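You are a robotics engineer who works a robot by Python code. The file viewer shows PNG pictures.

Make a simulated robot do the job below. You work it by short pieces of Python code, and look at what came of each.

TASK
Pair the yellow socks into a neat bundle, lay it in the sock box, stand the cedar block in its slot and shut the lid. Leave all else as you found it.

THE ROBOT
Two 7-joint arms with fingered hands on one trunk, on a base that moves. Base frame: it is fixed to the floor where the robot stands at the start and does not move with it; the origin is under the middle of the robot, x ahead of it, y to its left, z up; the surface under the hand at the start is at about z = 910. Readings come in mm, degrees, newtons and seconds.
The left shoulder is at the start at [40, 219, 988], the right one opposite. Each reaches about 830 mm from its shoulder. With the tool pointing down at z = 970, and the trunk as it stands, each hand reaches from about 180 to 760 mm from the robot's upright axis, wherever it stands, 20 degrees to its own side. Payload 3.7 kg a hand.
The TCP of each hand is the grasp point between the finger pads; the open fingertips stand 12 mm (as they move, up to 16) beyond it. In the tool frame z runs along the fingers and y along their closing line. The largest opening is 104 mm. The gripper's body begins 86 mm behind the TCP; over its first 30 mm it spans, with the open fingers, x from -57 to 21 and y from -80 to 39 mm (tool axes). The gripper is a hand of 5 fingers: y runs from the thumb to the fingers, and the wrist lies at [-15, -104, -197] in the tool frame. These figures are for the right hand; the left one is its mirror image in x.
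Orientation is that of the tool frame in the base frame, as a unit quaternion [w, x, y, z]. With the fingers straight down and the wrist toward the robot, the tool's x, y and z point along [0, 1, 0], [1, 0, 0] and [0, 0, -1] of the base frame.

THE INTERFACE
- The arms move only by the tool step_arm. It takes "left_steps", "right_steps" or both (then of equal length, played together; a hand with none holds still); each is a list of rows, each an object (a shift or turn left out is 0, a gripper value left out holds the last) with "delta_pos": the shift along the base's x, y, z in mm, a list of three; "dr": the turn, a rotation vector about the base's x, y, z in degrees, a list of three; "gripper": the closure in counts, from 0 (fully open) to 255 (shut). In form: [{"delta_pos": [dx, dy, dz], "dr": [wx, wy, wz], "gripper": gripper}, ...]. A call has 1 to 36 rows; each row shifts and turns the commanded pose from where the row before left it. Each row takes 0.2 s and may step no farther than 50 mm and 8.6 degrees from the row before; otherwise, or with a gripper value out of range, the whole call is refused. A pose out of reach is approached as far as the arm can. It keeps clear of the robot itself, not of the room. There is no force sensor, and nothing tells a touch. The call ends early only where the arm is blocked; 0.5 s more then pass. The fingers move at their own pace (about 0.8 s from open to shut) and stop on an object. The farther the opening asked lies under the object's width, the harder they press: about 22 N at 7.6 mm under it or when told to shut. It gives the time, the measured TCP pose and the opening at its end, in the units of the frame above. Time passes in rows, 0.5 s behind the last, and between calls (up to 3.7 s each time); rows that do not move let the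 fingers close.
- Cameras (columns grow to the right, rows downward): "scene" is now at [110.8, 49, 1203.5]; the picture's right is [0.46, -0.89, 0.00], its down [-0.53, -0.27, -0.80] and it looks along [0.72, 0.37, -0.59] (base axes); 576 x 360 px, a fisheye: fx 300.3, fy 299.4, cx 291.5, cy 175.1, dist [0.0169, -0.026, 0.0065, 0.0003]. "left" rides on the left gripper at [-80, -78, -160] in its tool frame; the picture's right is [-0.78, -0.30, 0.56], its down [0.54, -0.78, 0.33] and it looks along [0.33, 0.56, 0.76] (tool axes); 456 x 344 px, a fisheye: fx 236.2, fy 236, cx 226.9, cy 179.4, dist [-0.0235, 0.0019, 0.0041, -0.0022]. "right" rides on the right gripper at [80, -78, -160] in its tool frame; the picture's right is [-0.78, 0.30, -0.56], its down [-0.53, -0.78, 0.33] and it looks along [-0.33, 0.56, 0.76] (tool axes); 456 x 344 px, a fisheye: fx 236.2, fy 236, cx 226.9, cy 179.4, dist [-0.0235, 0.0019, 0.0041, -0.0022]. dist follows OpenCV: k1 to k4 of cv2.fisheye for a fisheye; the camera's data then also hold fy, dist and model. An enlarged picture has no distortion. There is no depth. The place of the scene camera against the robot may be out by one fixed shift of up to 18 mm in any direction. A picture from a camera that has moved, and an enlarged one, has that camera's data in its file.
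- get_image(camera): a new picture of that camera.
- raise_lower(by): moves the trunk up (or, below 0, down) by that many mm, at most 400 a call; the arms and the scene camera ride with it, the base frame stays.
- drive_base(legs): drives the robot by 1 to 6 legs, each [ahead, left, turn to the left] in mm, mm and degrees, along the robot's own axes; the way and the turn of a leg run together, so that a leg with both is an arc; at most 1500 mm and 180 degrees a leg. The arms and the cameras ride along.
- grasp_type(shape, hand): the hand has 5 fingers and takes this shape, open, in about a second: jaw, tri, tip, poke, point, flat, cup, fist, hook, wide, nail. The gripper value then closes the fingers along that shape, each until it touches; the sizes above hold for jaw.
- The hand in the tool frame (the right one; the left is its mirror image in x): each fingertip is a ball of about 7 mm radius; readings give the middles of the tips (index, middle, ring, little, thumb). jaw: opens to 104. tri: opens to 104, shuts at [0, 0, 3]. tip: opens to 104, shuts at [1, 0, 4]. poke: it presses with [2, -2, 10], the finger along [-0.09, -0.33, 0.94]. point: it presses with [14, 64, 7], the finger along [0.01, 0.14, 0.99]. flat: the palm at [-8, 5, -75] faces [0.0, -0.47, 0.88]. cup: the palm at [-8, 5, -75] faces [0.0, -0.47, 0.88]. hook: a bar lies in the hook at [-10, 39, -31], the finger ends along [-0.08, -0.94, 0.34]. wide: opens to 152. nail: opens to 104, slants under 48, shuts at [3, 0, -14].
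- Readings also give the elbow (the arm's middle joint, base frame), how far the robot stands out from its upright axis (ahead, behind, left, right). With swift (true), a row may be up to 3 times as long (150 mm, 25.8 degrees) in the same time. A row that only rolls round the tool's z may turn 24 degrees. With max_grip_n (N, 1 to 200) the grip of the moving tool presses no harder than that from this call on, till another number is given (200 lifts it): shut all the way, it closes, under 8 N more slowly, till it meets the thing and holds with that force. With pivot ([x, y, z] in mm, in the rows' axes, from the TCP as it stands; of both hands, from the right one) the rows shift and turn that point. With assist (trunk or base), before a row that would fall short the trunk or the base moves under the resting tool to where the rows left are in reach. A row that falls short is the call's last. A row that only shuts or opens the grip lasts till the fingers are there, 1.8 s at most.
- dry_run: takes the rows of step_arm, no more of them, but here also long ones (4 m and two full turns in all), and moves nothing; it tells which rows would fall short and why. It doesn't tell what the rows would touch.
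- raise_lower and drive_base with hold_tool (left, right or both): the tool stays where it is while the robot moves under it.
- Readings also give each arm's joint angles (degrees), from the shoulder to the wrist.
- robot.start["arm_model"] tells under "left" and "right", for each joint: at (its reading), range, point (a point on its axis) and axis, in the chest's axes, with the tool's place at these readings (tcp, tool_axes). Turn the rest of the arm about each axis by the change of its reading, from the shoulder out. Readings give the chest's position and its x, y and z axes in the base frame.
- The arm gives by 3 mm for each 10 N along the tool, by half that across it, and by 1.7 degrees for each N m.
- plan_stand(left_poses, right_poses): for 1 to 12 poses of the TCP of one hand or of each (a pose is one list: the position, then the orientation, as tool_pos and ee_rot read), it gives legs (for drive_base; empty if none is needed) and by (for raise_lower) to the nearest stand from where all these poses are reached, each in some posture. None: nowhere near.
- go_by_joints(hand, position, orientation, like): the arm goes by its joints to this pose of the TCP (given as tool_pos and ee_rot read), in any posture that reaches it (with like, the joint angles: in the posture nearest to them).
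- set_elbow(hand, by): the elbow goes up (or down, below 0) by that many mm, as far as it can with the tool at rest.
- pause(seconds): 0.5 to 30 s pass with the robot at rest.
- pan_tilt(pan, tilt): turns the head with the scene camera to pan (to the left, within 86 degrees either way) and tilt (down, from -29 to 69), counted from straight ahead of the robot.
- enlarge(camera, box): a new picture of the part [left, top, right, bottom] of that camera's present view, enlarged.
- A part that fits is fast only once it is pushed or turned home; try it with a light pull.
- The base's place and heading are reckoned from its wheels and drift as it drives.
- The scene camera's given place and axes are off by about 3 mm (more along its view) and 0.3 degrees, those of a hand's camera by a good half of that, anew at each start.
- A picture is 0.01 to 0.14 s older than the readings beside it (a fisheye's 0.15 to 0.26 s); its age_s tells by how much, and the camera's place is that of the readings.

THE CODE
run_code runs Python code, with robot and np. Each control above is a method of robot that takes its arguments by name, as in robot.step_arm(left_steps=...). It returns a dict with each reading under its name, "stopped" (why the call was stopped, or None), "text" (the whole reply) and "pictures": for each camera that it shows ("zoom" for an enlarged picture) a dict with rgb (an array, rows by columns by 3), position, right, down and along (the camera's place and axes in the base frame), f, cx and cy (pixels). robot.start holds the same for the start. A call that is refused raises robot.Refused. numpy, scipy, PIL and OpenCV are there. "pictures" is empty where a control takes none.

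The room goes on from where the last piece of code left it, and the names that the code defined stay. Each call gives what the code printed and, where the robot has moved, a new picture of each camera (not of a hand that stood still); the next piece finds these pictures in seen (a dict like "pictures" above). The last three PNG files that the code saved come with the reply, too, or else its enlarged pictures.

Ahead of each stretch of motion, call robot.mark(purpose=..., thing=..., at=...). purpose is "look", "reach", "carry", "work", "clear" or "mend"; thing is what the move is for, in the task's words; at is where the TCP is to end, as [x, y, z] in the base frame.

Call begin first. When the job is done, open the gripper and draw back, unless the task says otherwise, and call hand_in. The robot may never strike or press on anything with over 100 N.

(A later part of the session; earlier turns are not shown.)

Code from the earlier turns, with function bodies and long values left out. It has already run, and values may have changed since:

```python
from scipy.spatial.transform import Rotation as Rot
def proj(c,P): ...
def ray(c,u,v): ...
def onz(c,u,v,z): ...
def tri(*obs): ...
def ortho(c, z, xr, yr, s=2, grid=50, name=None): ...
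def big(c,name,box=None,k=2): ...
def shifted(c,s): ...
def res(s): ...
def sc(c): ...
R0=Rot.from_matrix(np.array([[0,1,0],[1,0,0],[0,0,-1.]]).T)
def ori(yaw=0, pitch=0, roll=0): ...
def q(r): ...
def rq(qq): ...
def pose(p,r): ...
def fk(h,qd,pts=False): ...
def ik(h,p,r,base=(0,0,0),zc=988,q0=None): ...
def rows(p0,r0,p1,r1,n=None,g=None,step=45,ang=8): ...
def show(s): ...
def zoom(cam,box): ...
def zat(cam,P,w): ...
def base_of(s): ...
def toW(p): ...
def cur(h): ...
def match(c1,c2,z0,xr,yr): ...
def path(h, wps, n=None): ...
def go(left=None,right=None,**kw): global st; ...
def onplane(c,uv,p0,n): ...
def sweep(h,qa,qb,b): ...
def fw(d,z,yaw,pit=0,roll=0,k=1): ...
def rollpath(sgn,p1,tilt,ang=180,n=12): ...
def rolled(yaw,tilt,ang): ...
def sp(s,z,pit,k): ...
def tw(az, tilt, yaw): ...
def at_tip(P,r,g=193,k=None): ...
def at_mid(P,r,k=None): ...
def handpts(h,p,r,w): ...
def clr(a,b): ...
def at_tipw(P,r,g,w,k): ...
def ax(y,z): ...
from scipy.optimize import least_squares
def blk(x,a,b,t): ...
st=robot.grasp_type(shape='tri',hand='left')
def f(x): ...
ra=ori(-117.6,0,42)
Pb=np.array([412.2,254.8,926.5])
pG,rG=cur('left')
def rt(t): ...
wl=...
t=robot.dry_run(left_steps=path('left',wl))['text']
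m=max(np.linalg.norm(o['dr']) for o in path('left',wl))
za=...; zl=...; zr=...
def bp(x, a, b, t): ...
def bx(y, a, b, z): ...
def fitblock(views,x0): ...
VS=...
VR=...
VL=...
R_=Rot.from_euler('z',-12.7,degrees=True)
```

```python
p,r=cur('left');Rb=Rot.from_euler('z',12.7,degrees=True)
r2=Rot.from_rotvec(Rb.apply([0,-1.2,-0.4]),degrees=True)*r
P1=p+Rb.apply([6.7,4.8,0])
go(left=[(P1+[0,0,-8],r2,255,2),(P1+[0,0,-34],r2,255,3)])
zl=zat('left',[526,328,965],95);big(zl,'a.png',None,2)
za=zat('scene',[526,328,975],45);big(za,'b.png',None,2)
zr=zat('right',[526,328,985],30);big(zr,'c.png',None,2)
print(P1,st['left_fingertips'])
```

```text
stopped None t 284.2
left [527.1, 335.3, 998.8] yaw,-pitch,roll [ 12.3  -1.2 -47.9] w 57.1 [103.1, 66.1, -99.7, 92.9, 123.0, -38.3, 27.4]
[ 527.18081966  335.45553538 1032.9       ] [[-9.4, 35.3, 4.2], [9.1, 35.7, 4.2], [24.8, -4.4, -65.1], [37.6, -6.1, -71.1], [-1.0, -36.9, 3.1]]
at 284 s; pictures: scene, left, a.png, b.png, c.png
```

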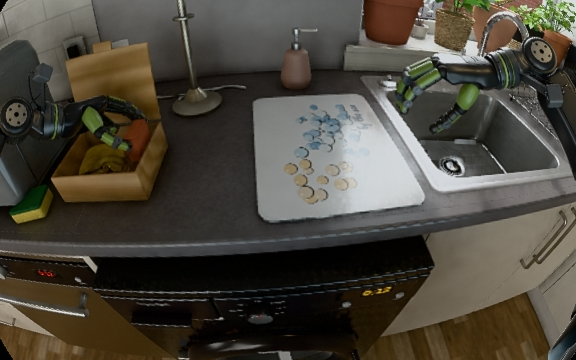

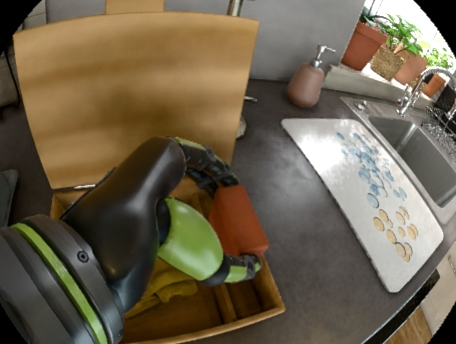

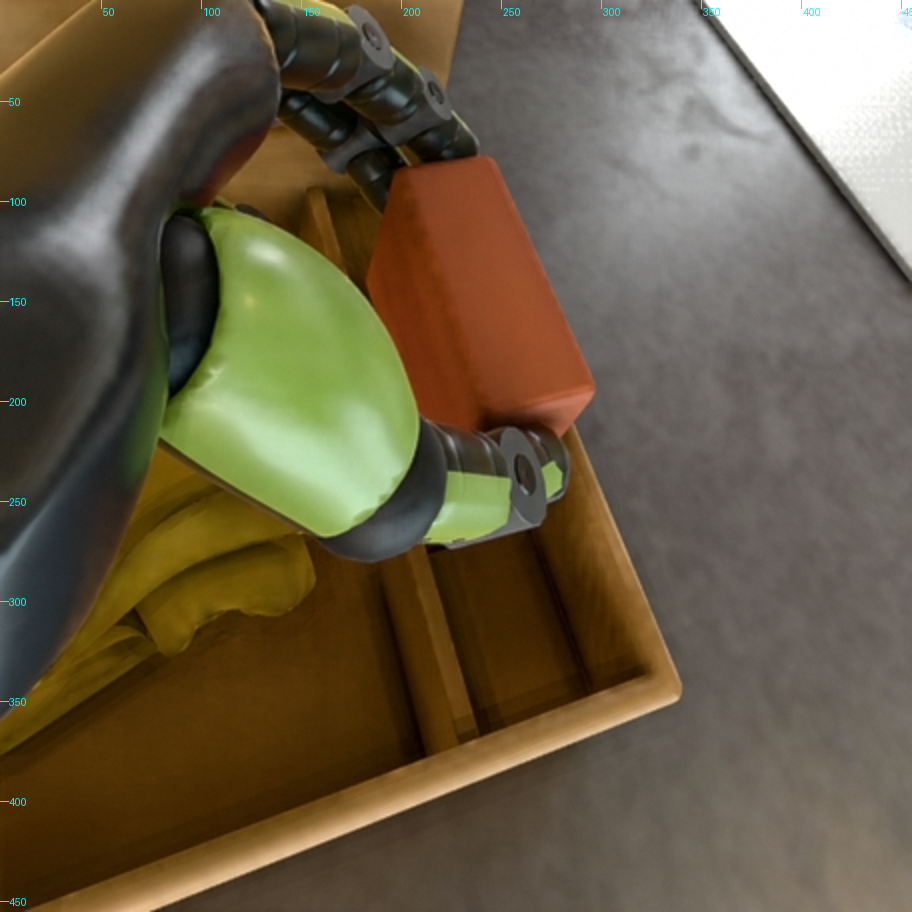

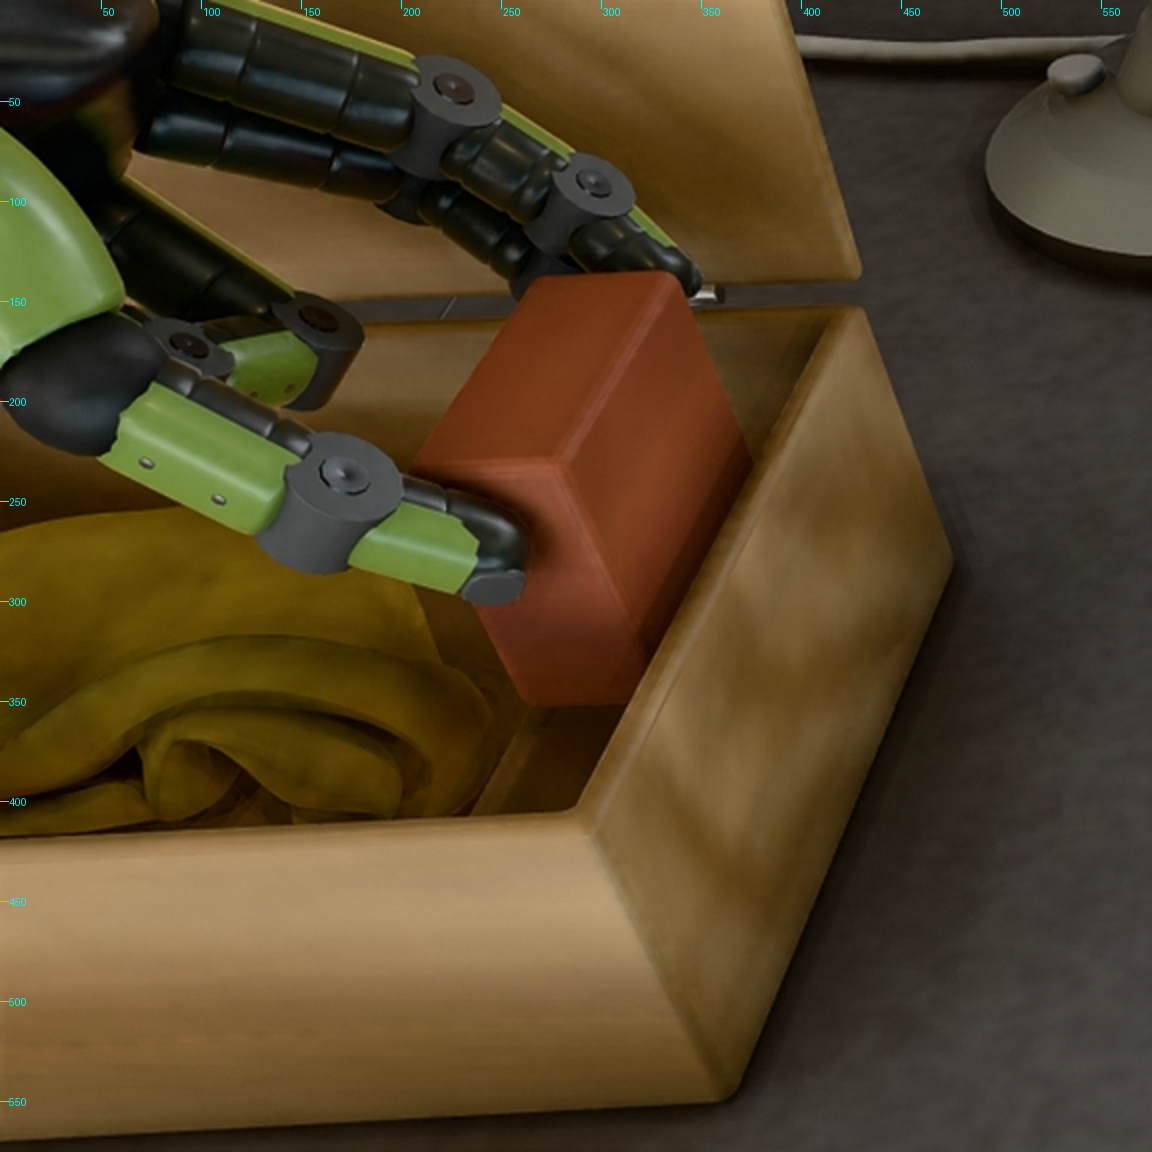

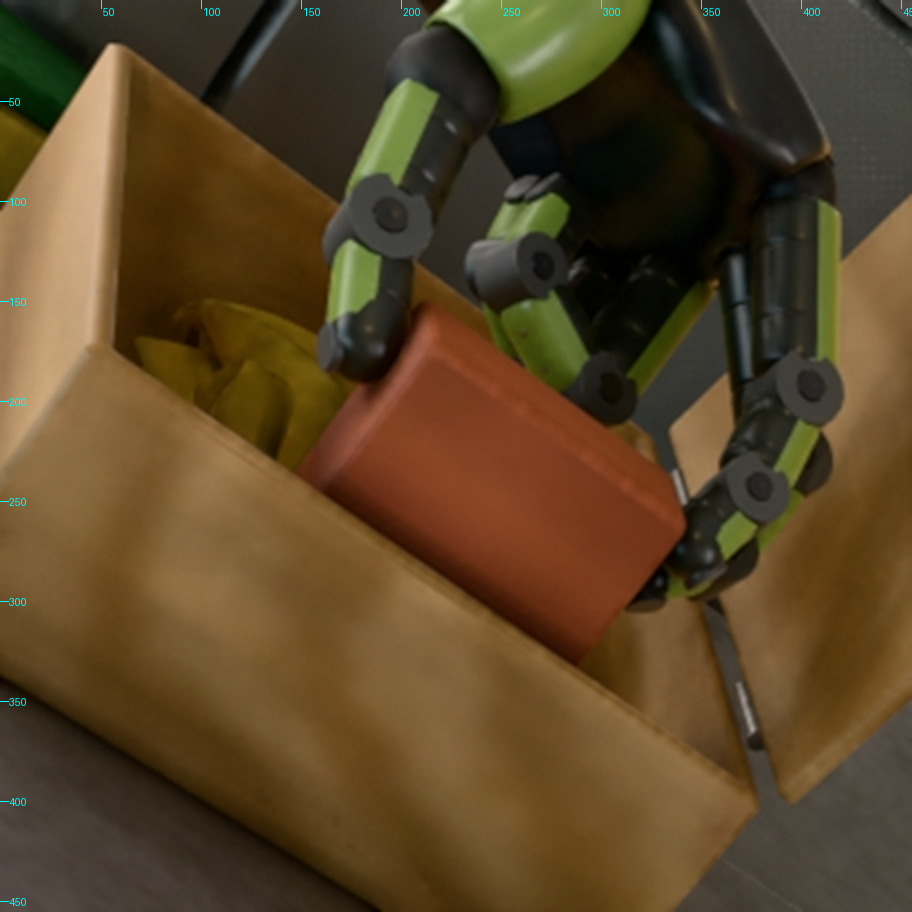

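```python
VS=(sc(za),[((-1,1,1),(280,230)),((1,1,1),(336,136)),((1,-1,1),(269,139)),((-1,-1,1),(203,231)),((-1,-1,-1),(264,353))],[('FRi',(288,405)),('BRo',(431,153)),('BRb',(477,281)),('FRb',(367,552))])
VR=(zr,[((-1,1,1),(219,169)),((-1,-1,1),(212,150)),((1,1,1),(344,263))],[('FRi',(57,175)),('BRo',(379,403)),('FLo',(56,20))])
VL=(zl,[((1,1,1),(247,77)),((1,-1,1),(198,84)),((-1,1,1),(298,194)),((1,-1,-1),(182,143))],[('FRo',(342,348)),('FRi',(325,337))])
v=fitblock([VS,VR,VL],[526,329,983,12.7,0,0])
Ri=Rot.from_euler('z',-v[8],degrees=True)
def loc(P): return Ri.apply(P-[v[6],v[7],0]).round(1)
for k in [(-1,1,-1),(-1,-1,-1),(1,1,-1),(1,-1,-1)]: print(k,loc(bp(v[:6],*k)))
d=v[19:22]
for n,(u_,v_,z_) in dict(divF_in=(239,368,951),divF_out=(229,372,951),div_in2=(213,275,951),divB_in=(162,94,951),stop_edge=(235,273,943)).items(): print(n,loc(onz(zl,u_,v_,z_+d[2])-d))
```

```text
blk [529.2 330.7 985.1  13.3   0.7  -0.3] box [454.1 291.3  12.8 158.4 196.4   5.  974.6] sh [-0.7  1.7 -0.8  0.5 -0.1 -2.9  0.2 -1.6 -0.7] res 2.8
block in box frame [ 82.   21.7 985.1] yaw diff 0.5
(-1, 1, -1) [ 51.2   9.2 960.3]
(-1, -1, -1) [ 51.   33.4 960.2]
(1, 1, -1) [112.4   9.7 959.6]
(1, -1, -1) [112.2  33.9 959.5]
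divF_in [  6.6  37.  951. ]
divF_out [  6.6  41.6 951. ]
div_in2 [ 44.4  36.5 951. ]
divB_in [151.1  35.1 951. ]
stop_edge [ 43.9  23.3 943. ]
at 284 s; pictures: none, as the robot has not moved
```

```python
p,r=cur('left');P2=p+Rb.apply([-3.5,-0.8,0])
robot.mark(purpose='carry',thing='cedar block',at=[float(P2[0].round()),float(P2[1].round()),968])
go(left=[(P2+[0,0,-3],r,255,1),(P2+[0,0,-16],r,255,2),(P2+[0,0,-30],r,255,3)])
zl=zat('left',[526,328,950],95);big(zl,'a.png',None,2)
za=zat('scene',[526,328,965],45);big(za,'b.png',None,2)
zr=zat('right',[526,328,975],30);big(zr,'c.png',None,2)
print(P2,st['left_fingertips'])
```

```text
stopped None t 285.8
left [525.4, 333.9, 969.0] yaw,-pitch,roll [ 12.3  -1.2 -47.9] w 57.1 [100.4, 66.9, -101.7, 94.2, 124.0, -34.2, 24.4]
[523.86150606 333.75011065 998.8       ] [[-9.4, 35.3, 4.2], [9.1, 35.7, 4.2], [24.8, -4.4, -65.1], [37.6, -6.1, -71.1], [-1.0, -36.9, 3.1]]
at 286 s; pictures: scene, left, a.png, b.png, c.png
```

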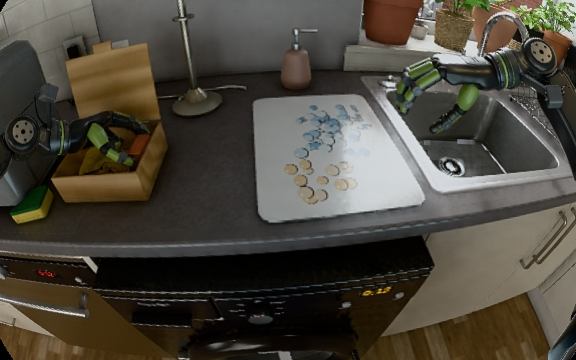

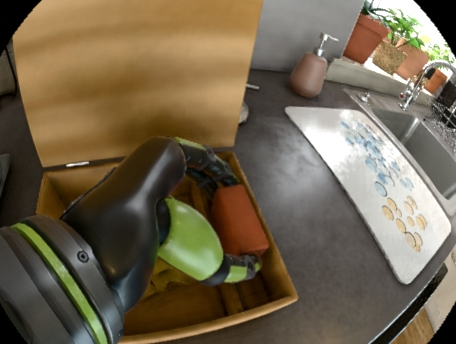

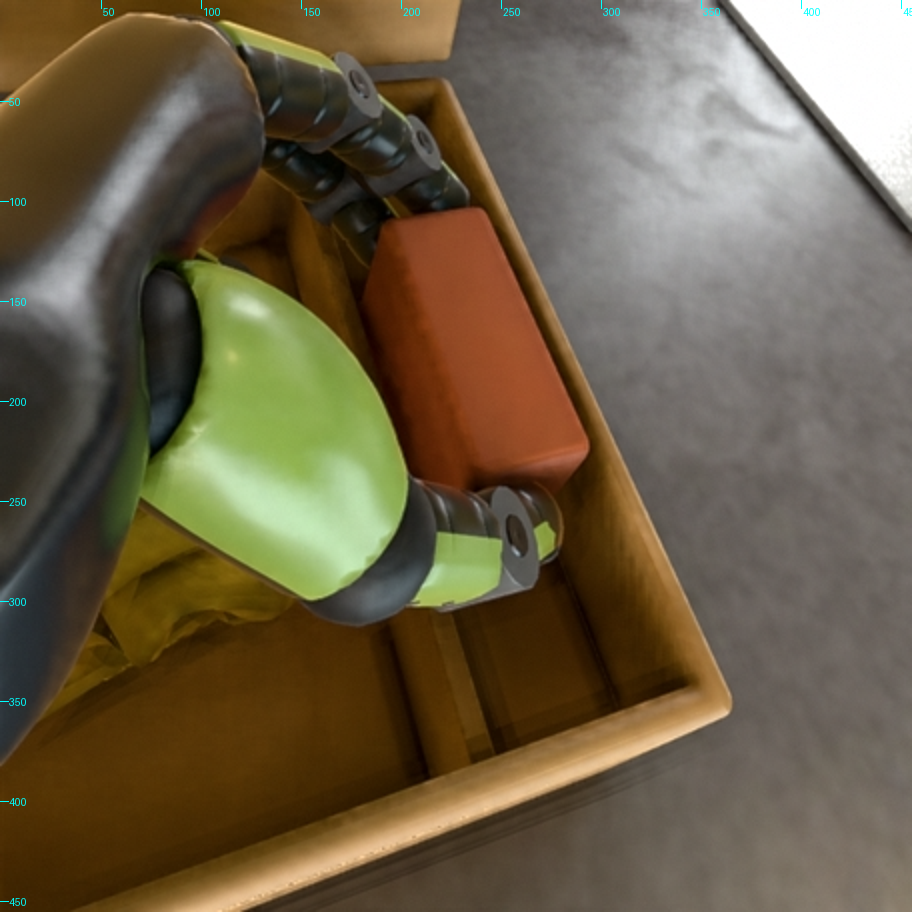

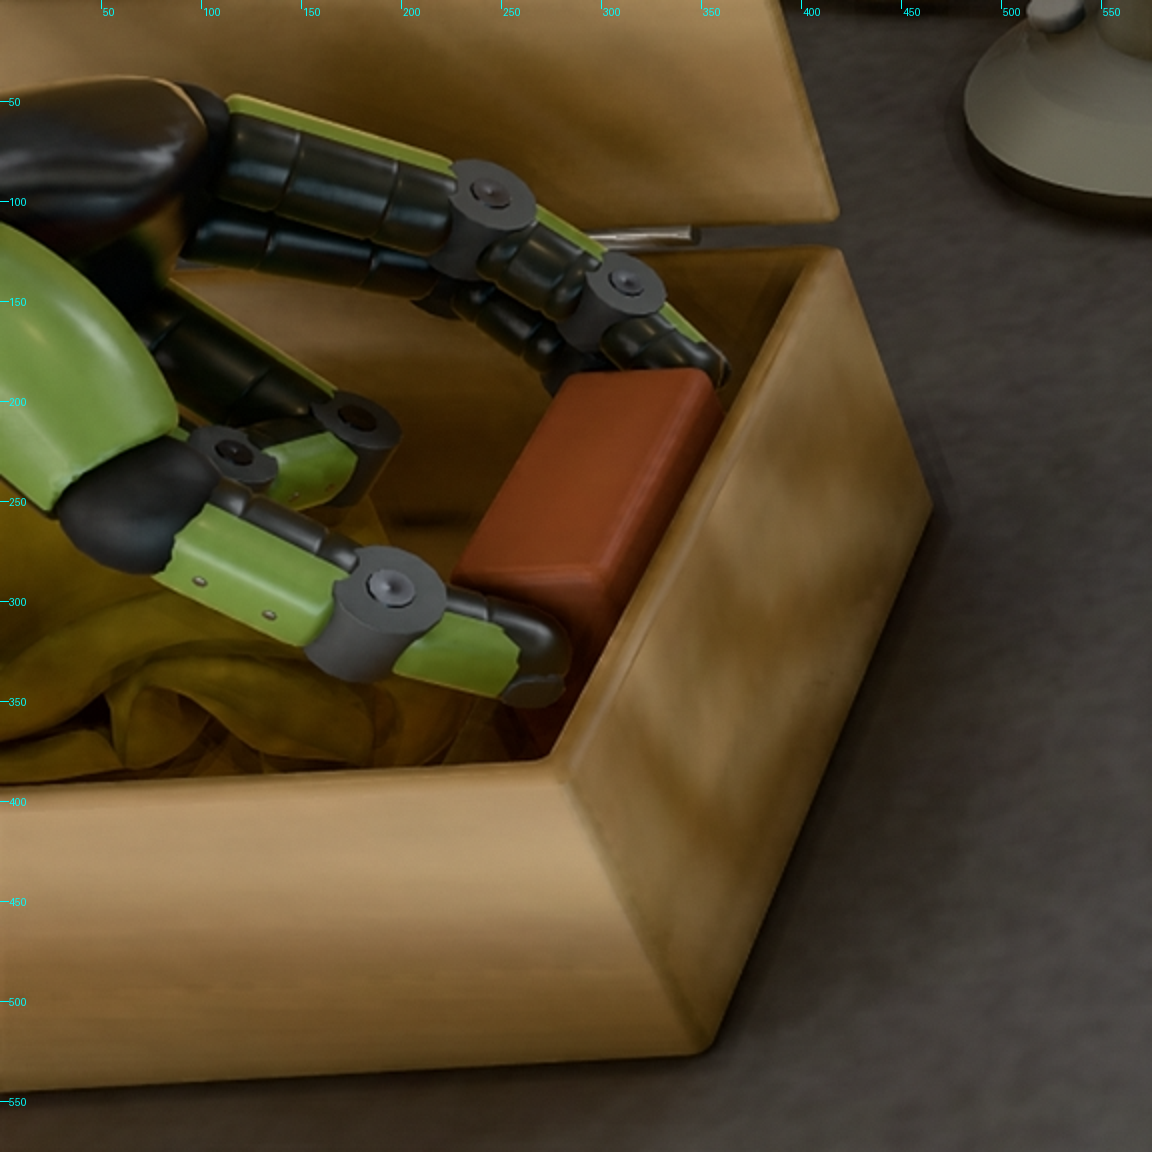

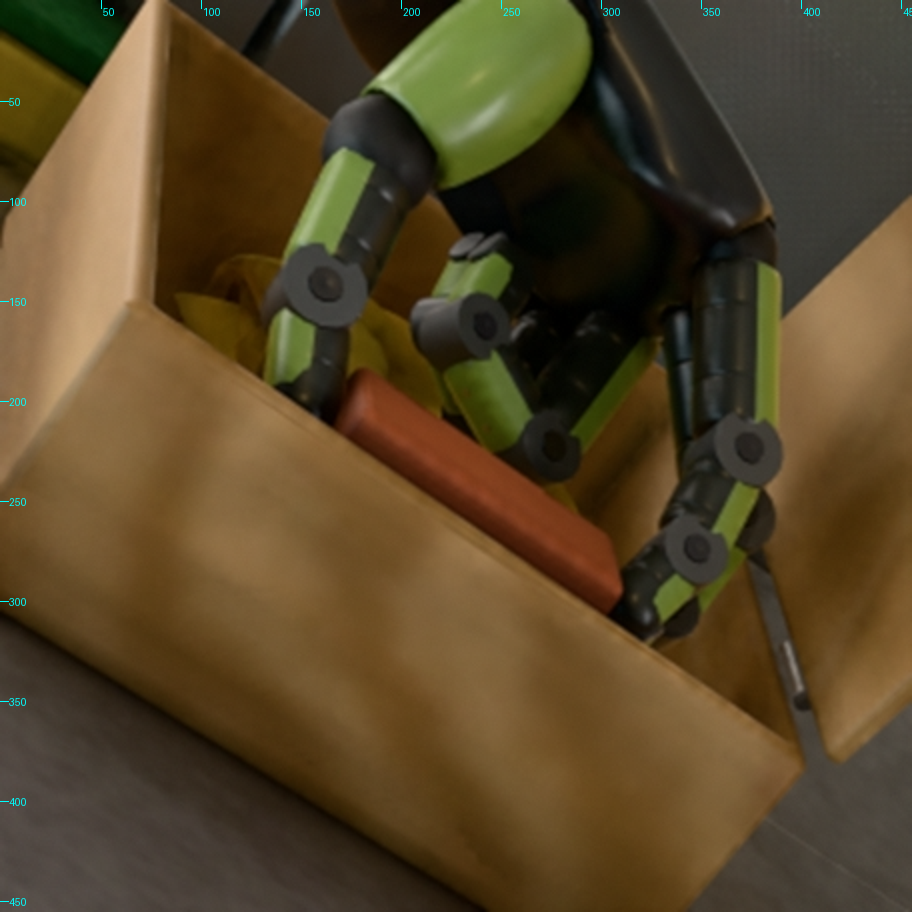

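```python
p,r=cur('left')
robot.mark(purpose='clear',thing='cedar block',at=[500,345,1060])
go(left=[(p+[0,0,-2],r,255,1),(p+[0,0,-2],r,85,1),(p+[0,0,-2],r,85,1),(p+Rb.apply([-1,1,25]),r,85,2),(p+Rb.apply([-12,4,85]),Rot.from_rotvec(Rb.apply([15,0,0]),degrees=True)*r,85,3)])
zl=zat('left',[520,360,950],80);big(zl,'a.png',None,2)
za=zat('scene',[515,380,960],62);big(za,'b.png',None,2)
zr=zat('right',[526,350,975],35);big(zr,'c.png',None,2)
```

```text
stopped None t 288.4
left [512.0, 336.9, 1055.7] yaw,-pitch,roll [ 12.2  -1.2 -32.7] w 69.5 [119.3, 62.9, -104.5, 95.0, 109.5, -52.0, 38.9]
at 288 s; pictures: scene, left, a.png, b.png, c.png
```

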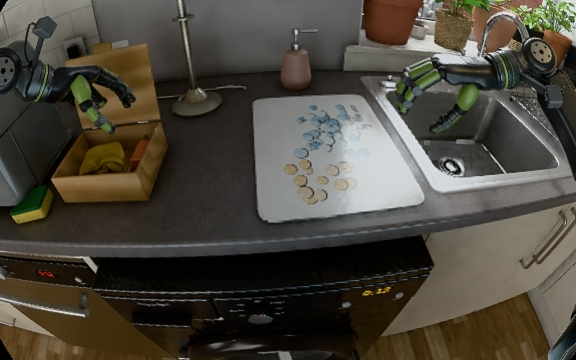

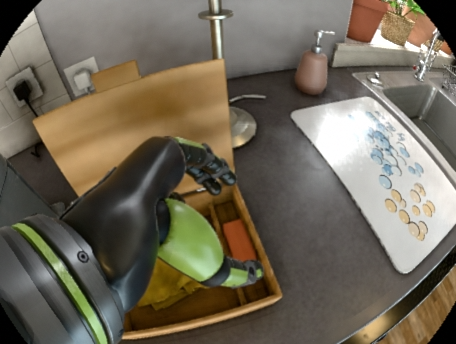

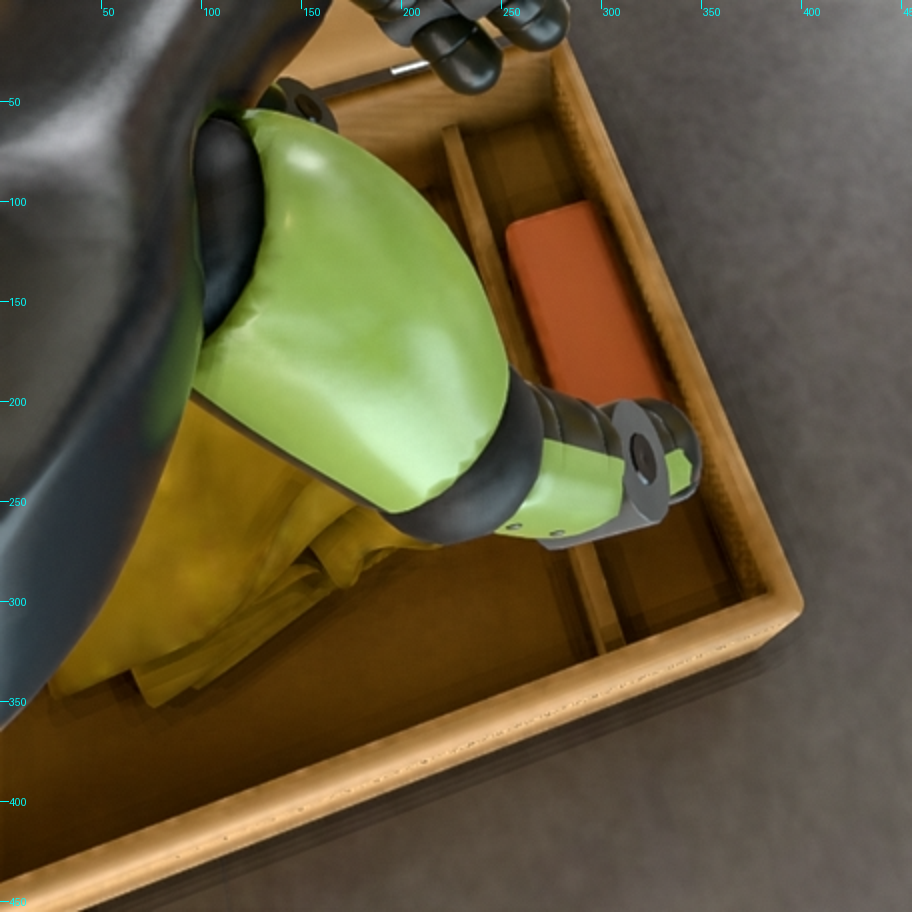

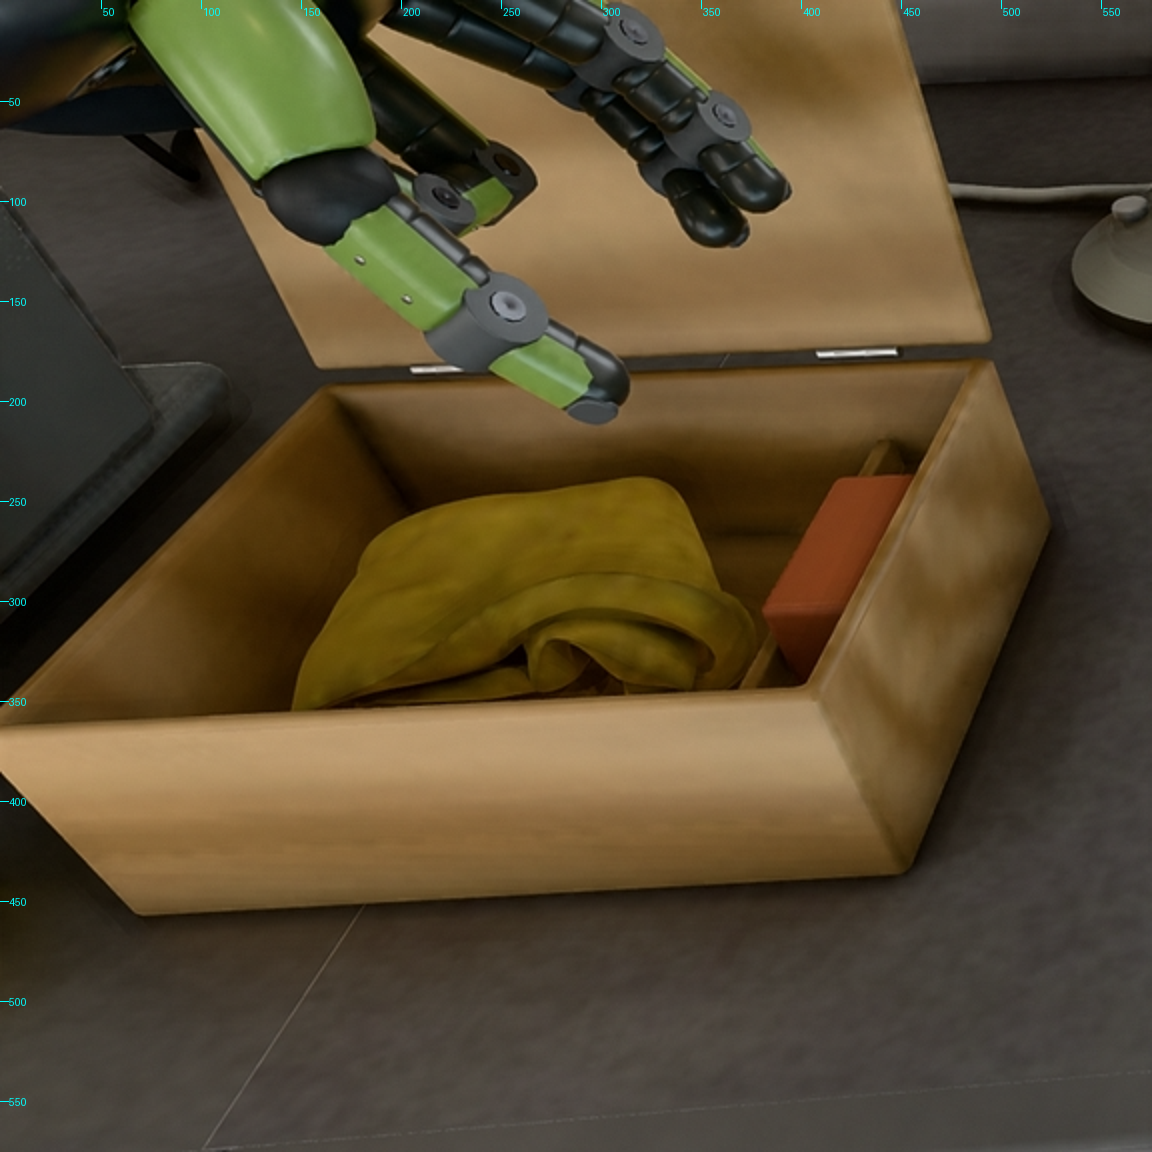

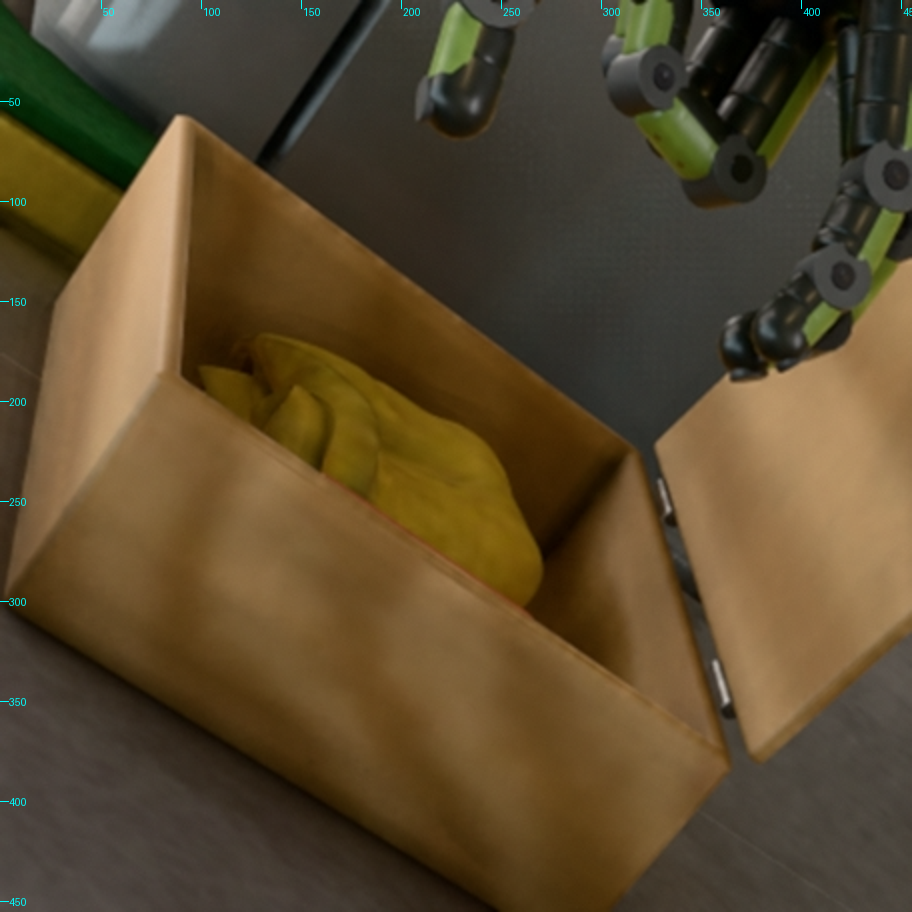

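```python
print('blk top far-left',tri((sc(za),418,238),(zl,252,112)))
zs1=zat('scene',[600,420,1080],65);big(zs1,'a.png',None,2)
zl1=zat('left',[605,410,1110],110);big(zl1,'b.png',None,2)
zr1=zat('right',[605,420,1080],48);big(zr1,'c.png',None,2)
```

```text
blk top far-left (array([553.2, 349.3, 966.7]), [1.5, 1.5])
at 288 s; pictures: a.png, b.png, c.png
```

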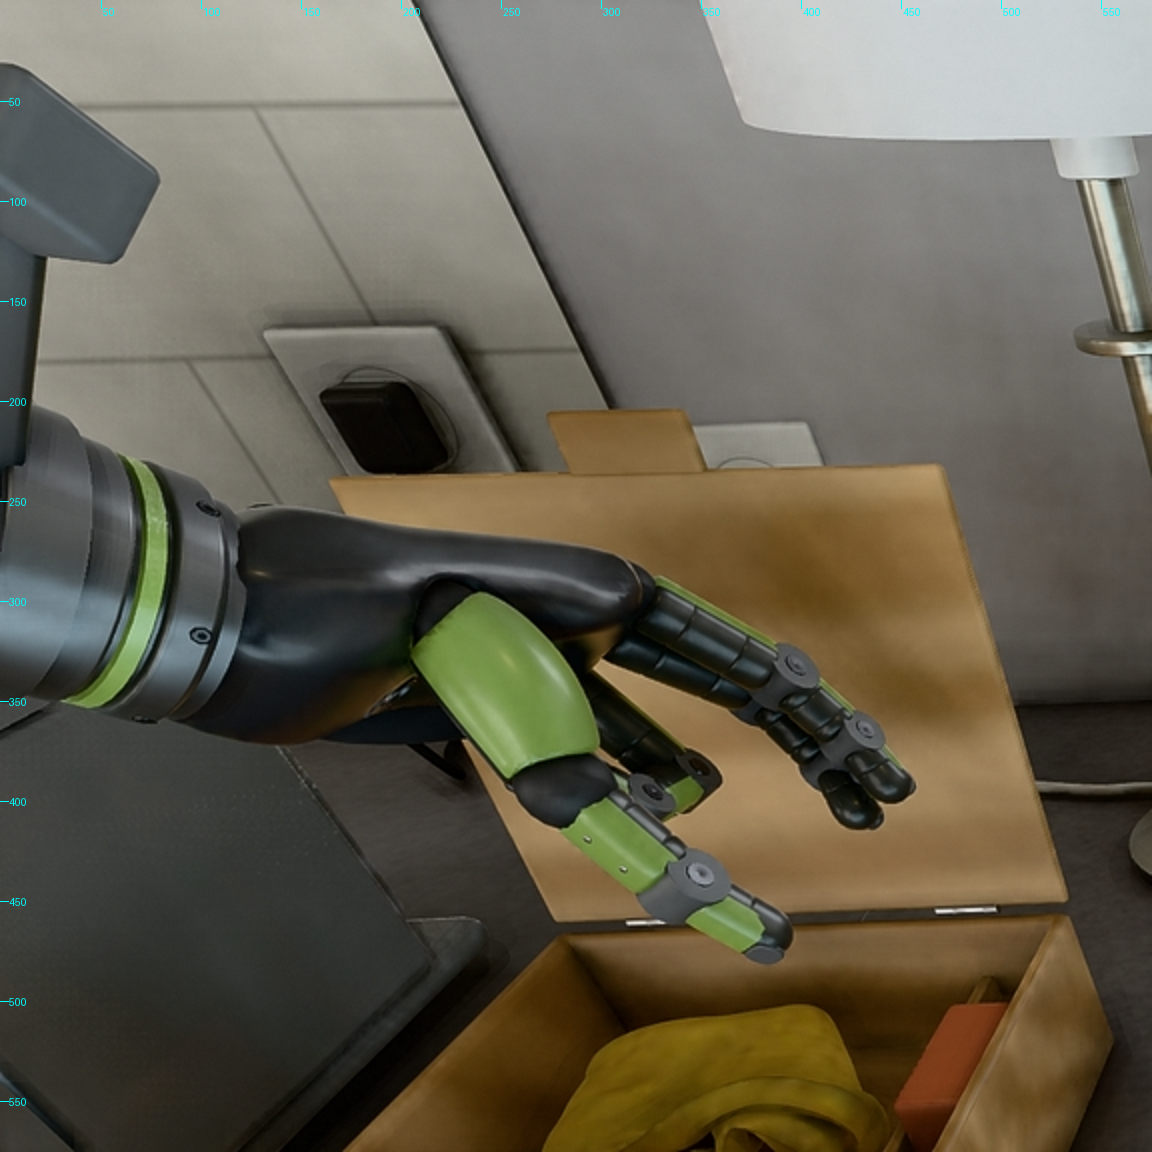

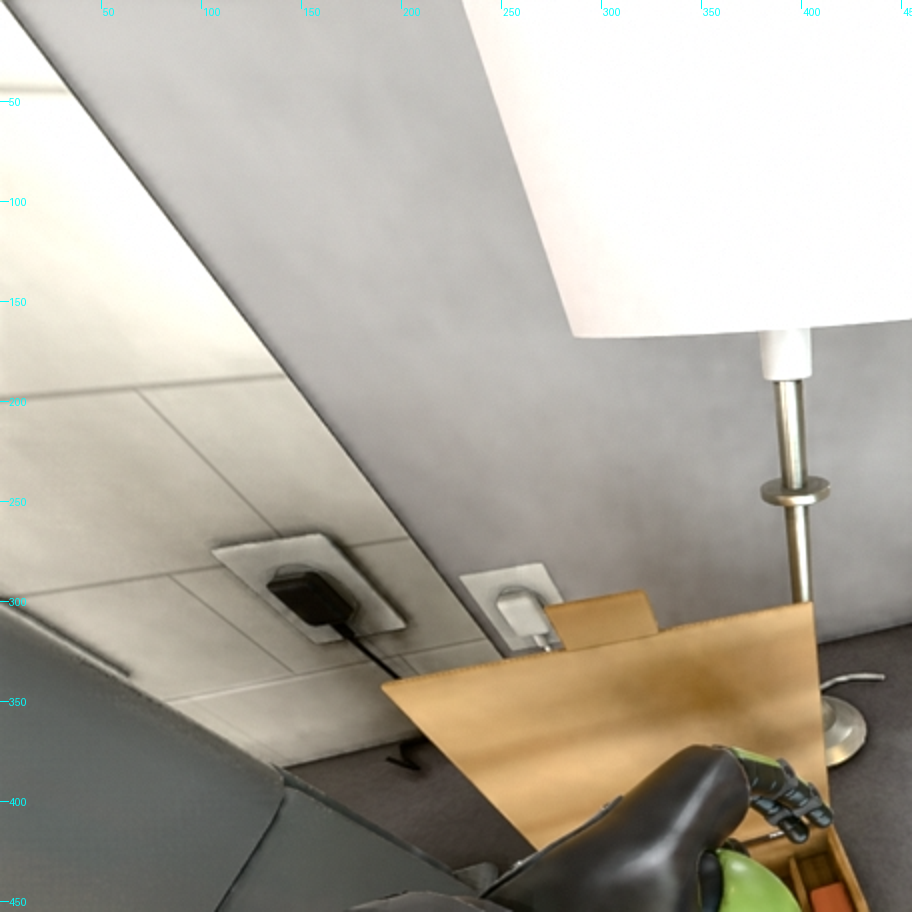

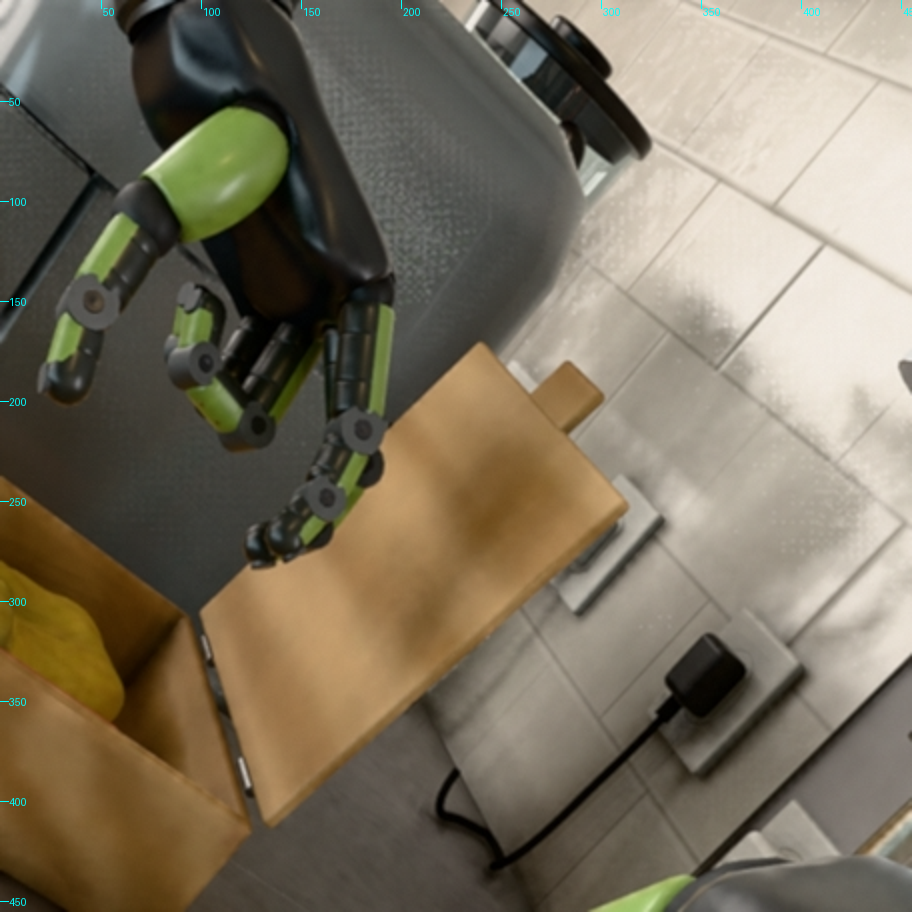

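```python
S=sc(zs1)
pts=dict(lidTR=((S,471,232),(zl1,406,301),(zr1,310,252)),lidTL=((S,164,239),(zl1,190,343),(zr1,240,170)),tabR=((S,342,204),(zl1,322,294),(zr1,300,197)),tabL=((S,273,206),(zl1,272,303),(zr1,283,180)),tabR0=((S,354,235),(zl1,330,316),(zr1,283,217)),lidBR=((S,534,450),(zr1,132,412)),lidBL=((S,278,461),(zr1,99,305)),hingeR=((S,498,454),(zr1,124,396)),hingeL=((S,313,461),(zr1,101,318)),BR=((S,535,458),(zr1,124,417)))
for n,o in pts.items():
    P,e=tri(*o);print(n,P,loc(P),e)
```

```text
lidTR [ 633.   330.9 1135. ] [ 183.2   -1.2 1135. ] [2.4, 4.1, 4.7]
lidTL [ 591.5  529.2 1135.2] [ 186.8  201.4 1135.2] [1.8, 5.2, 4.4]
tabR [ 619.4  407.6 1153.6] [ 187.    76.6 1153.6] [2.4, 5.0, 4.6]
tabL [ 609.8  450.1 1153.6] [ 187.1  120.2 1153.6] [2.8, 5.6, 4.7]
tabR0 [ 619.   408.1 1134.9] [ 186.7   77.2 1134.9] [2.8, 3.9, 3.0]
lidBR [612.9 330.2 974.9] [163.4   2.6 974.9] [2.2, 2.2]
lidBL [567.6 525.3 974.9] [162.7 202.9 974.9] [2.0, 2.0]
hingeR [606.5 359.1 972.3] [163.6  32.2 972.3] [2.4, 2.4]
hingeL [573.3 499.6 973.4] [162.5 176.6 973.4] [2.3, 2.3]
BR [611.  330.4 968.4] [161.6   3.2 968.4] [2.3, 2.3]
at 288 s; pictures: none, as the robot has not moved
```

```python
O=np.array([v[6],v[7],0]);Rb=Rot.from_euler('z',12.8,degrees=True)
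HX,HZ,YT=160.0,978.5,98.5
def lidpose(th,R=165,n=0,roll=0):
    pit=20+(98-th)/98*42
    r=Rot.from_euler('z',12.8,degrees=True)*Rot.from_euler('y',-pit,degrees=True)*Rot.from_euler('x',roll,degrees=True)*R0
    t=np.radians(th);M=O+Rb.apply([HX-R*np.cos(t)+n*np.sin(t),YT,HZ+R*np.sin(t)+n*np.cos(t)])
    return M-r.apply([0,0,3.5]),r
B,ZC=base_of(st)
for roll in (0,-20):
    q0=st['left_joint angles']
    for th in (98,80,60,40,20,0):
        P,r=lidpose(th,roll=roll);q0,e=ik('left',P,r,B,ZC,q0);print(roll,th,P.round(),q0,e)
P,r=lidpose(98)
wl=[((520,385,1150),ori(12.8,8,-15),130,4),(P+[-25,-5,50],r,130,3),(P+[0,0,35],r,130,1),(P,r,130,2)]+[(*lidpose(th),222,1) for th in np.linspace(98,0,15)[1:]]
print(robot.dry_run(left_steps=path('left',wl))['text'])
```

```text
0 98 [ 610.  428. 1145.] [ 127.   45. -111.   73.   87.  -52.   31.] 0.0
0 80 [ 559.  416. 1144.] [ 131.   57. -111.   95.   71.  -51.   46.] 0.0
0 60 [ 506.  404. 1124.] [ 131.   70. -110.  116.   53.  -51.   59.] 0.0
0 40 [ 463.  394. 1087.] [ 126.   82. -112.  132.   31.  -50.   73.] 0.0
0 20 [ 434.  388. 1037.] [ 118.   90. -120.  140.   -4.  -48.   92.] 0.0
0 0 [424. 386. 980.] [ 105.   88. -131.  139.  -43.  -57.  118.] 0.0
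-20 98 [ 609.  429. 1145.] [ 119.   50. -101.   67.  107.  -48.   18.] 0.0
-20 80 [ 559.  417. 1144.] [ 122.   63. -102.   89.   94.  -41.   30.] 0.0
-20 60 [ 506.  405. 1124.] [ 121.   77. -102.  108.   77.  -33.   42.] 0.0
-20 40 [ 463.  395. 1087.] [ 117.   89. -105.  123.   52.  -23.   59.] 0.0
-20 20 [ 434.  389. 1037.] [ 147.  103. -145.  130.   15.  -16.   79.] 0.0
-20 0 [424. 387. 980.] [ 124.   98. -145.  128.  -73.  -29.  156.] 0.0
every row is in reach
left fingertips at the last pose, as now bent (base frame): [[449.0, 380.0, 1014.0], [446.0, 397.0, 1014.0], [369.0, 397.0, 999.0], [359.0, 407.0, 1000.0], [407.0, 380.0, 940.0]]
at 288 s; pictures: scene
```

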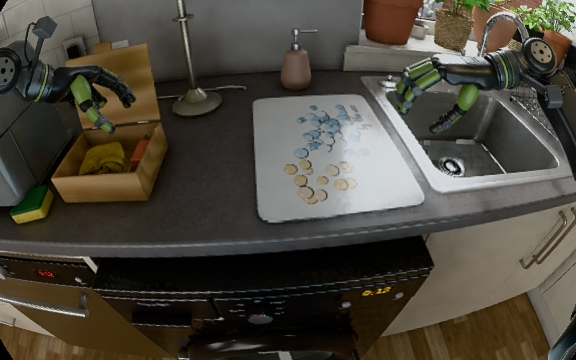

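```python
P,r=lidpose(98)
wl=[((522,378,1140),ori(12.8,9,-15),150,3),(P+Rb.apply([-42,-6,38]),ori(12.8,18,-3),155,2),(P+[0,0,30],r,155,2)]
t=robot.dry_run(left_steps=path('left',wl))['text'];print(t)
m=max(np.linalg.norm(o['dr']) for o in path('left',wl));print(m,max(np.linalg.norm(o['delta_pos']) for o in path('left',wl)))
if 'every row' in t and m<8.55:
    robot.mark(purpose='reach',thing='lid of the sock box',at=P.round().tolist())
    go(left=wl);print(st['left_fingertips'])
    zl1=zat('left',[612,428,1150],80);big(zl1,'a.png',None,2)
    zs1=zat('scene',[612,428,1150],35);big(zs1,'b.png',None,1.5)
    zr1=zat('right',[612,428,1150],28);big(zr1,'c.png',None,2)
```

```text
every row is in reach
left fingertips at the last pose, as now bent (base frame): [[652.0, 426.0, 1184.0], [648.0, 443.0, 1184.0], [580.0, 445.0, 1223.0], [573.0, 456.0, 1229.0], [572.0, 417.0, 1156.0]]
7.495057931723354 36.57247908532638
stopped None t 290.3
left [611.1, 424.1, 1173.3] yaw,-pitch,roll [ 12.5 -19.8  -0.4] w 42.6 [127.0, 43.1, -105.4, 69.3, 87.6, -56.9, 27.5]
[[-8.4, 27.9, 4.7], [8.6, 27.3, 3.5], [24.7, -6.7, -55.5], [36.3, -8.1, -61.5], [0.5, -28.5, 2.2]]
at 290 s; pictures: scene, left, a.png, b.png, c.png
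```

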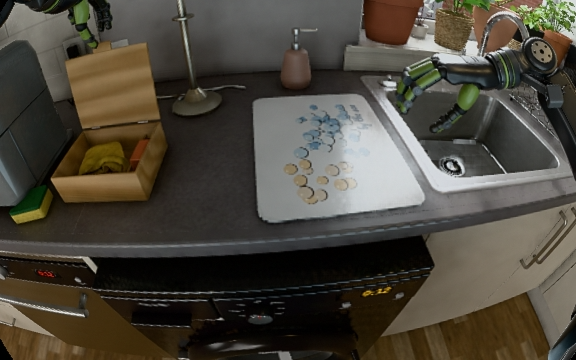

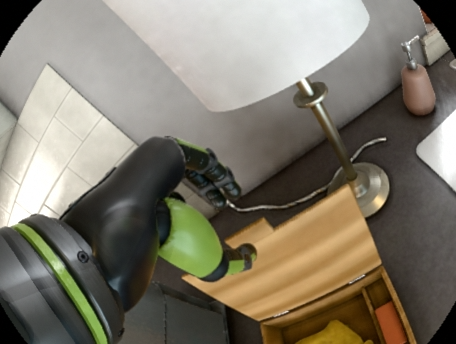

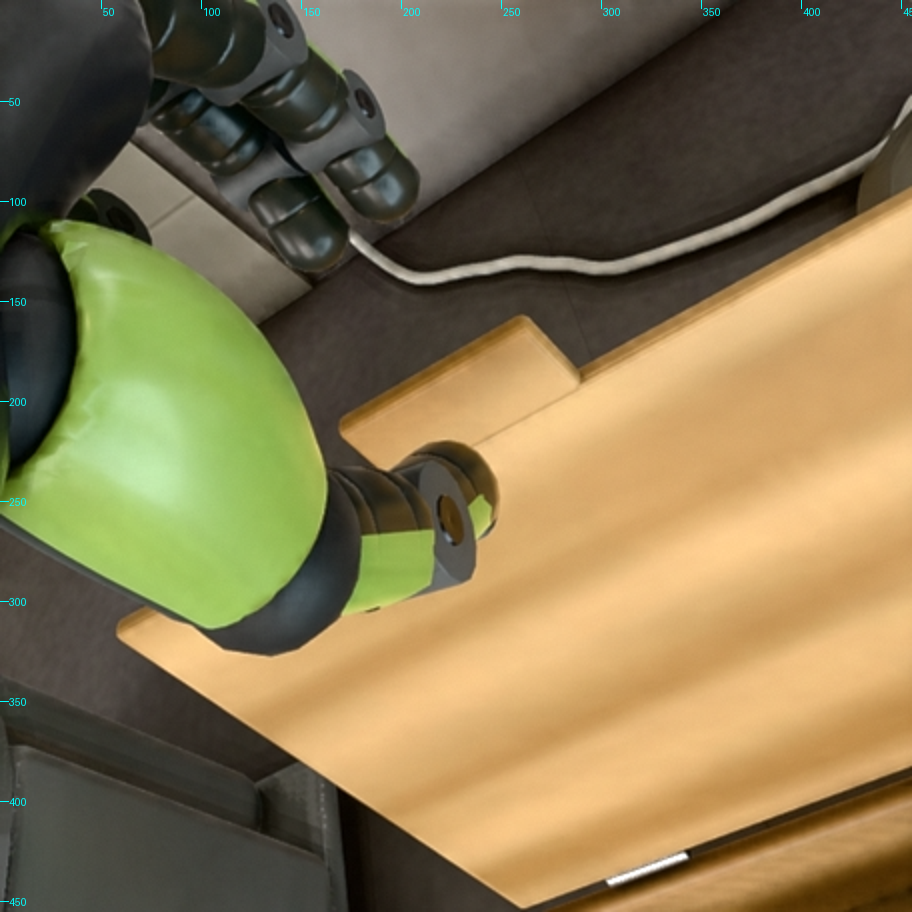

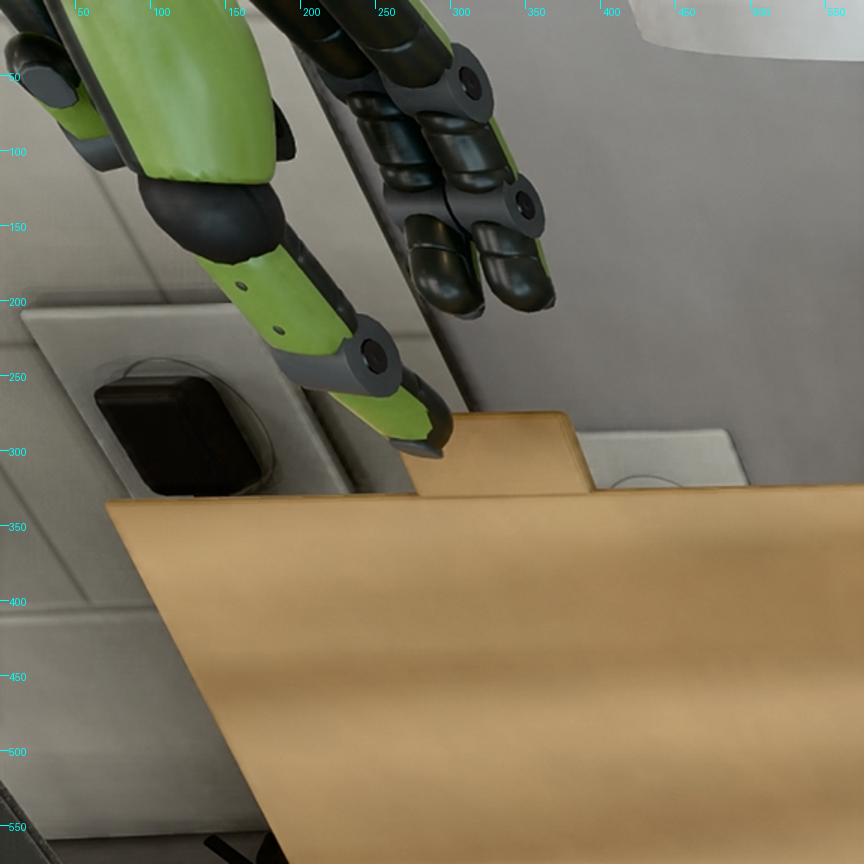

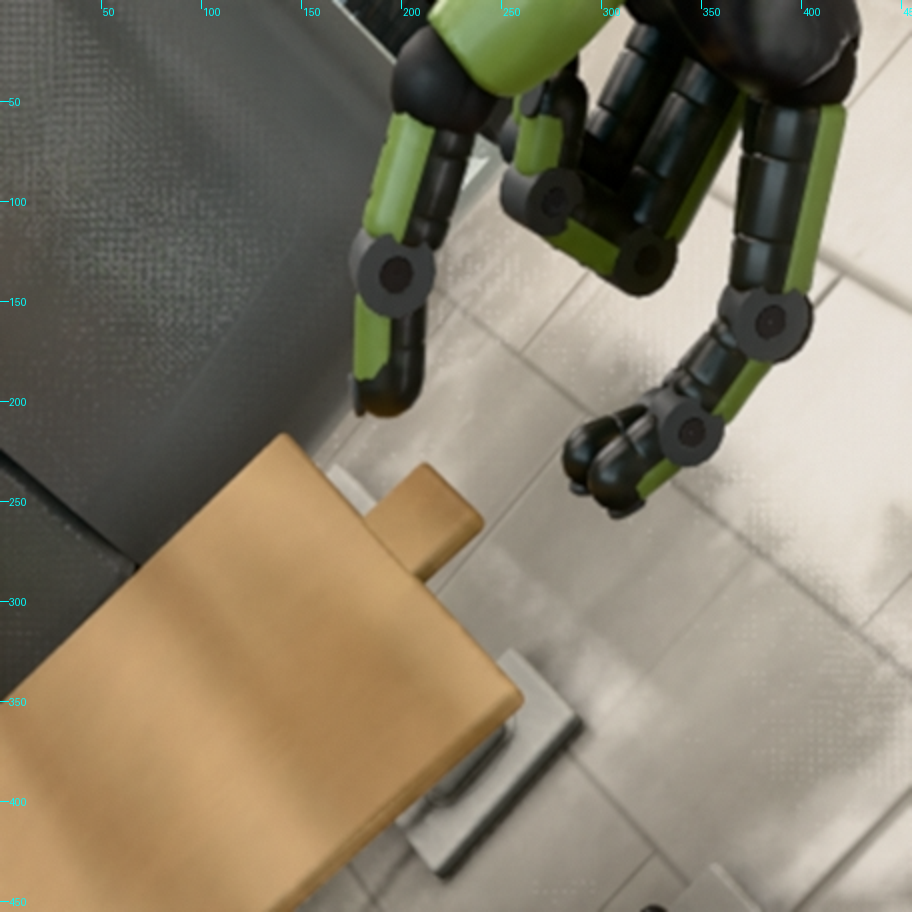

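```python
S=sc(zs1);p,r=cur('left');T=p+r.apply(st['left_fingertips'])
ti,e1=tri((S,349,187),(zr1,310,239),(zl1,191,93));tt,e2=tri((S,279,281),(zr1,195,192),(zl1,226,243))
print('index',ti,T[0].round(1),e1,'thumb',tt,T[4].round(1),e2)
off=((T[0]-ti)+(T[4]-tt))/2;print(off)
for n,o in dict(tabR=((S,378,274),(zr1,238,258),(zl1,263,162)),tabR0=((S,397,327),(zr1,208,288),(zl1,290,191)),tabL=((zr1,211,230),(zl1,168,214))).items():
    Pp,e=tri(*o);print(n,(Pp+off).round(1),loc(Pp+off),e)
Pp,e=tri((zl1,345,427),(sc(za),236,184));print('hingeL r-end',loc(Pp),e)
print(loc(lidpose(98)[0]))
```

```text
index [ 638.9  422.1 1178.7] [ 640.1  421.9 1178.4] [1.9, 0.5, 1.6] thumb [ 586.5  419.3 1159.3] [ 585.5  418.9 1161.6] [2.7, 0.4, 2.5]
[ 0.11632355 -0.28798584  0.97614773]
tabR [ 617.6  407.  1154.7] [ 185.1   76.4 1154.7] [1.9, 1.0, 1.6]
tabR0 [ 615.5  406.7 1137. ] [ 183.    76.6 1137. ] [2.0, 0.7, 1.5]
tabL [ 608.5  447.7 1154.7] [ 185.3  118.1 1154.7] [1.2, 1.2]
hingeL r-end [155.9 147.4 980. ] [4.7, 4.7]
[ 181.9   98.3 1145.2]
at 290 s; pictures: none, as the robot has not moved
```

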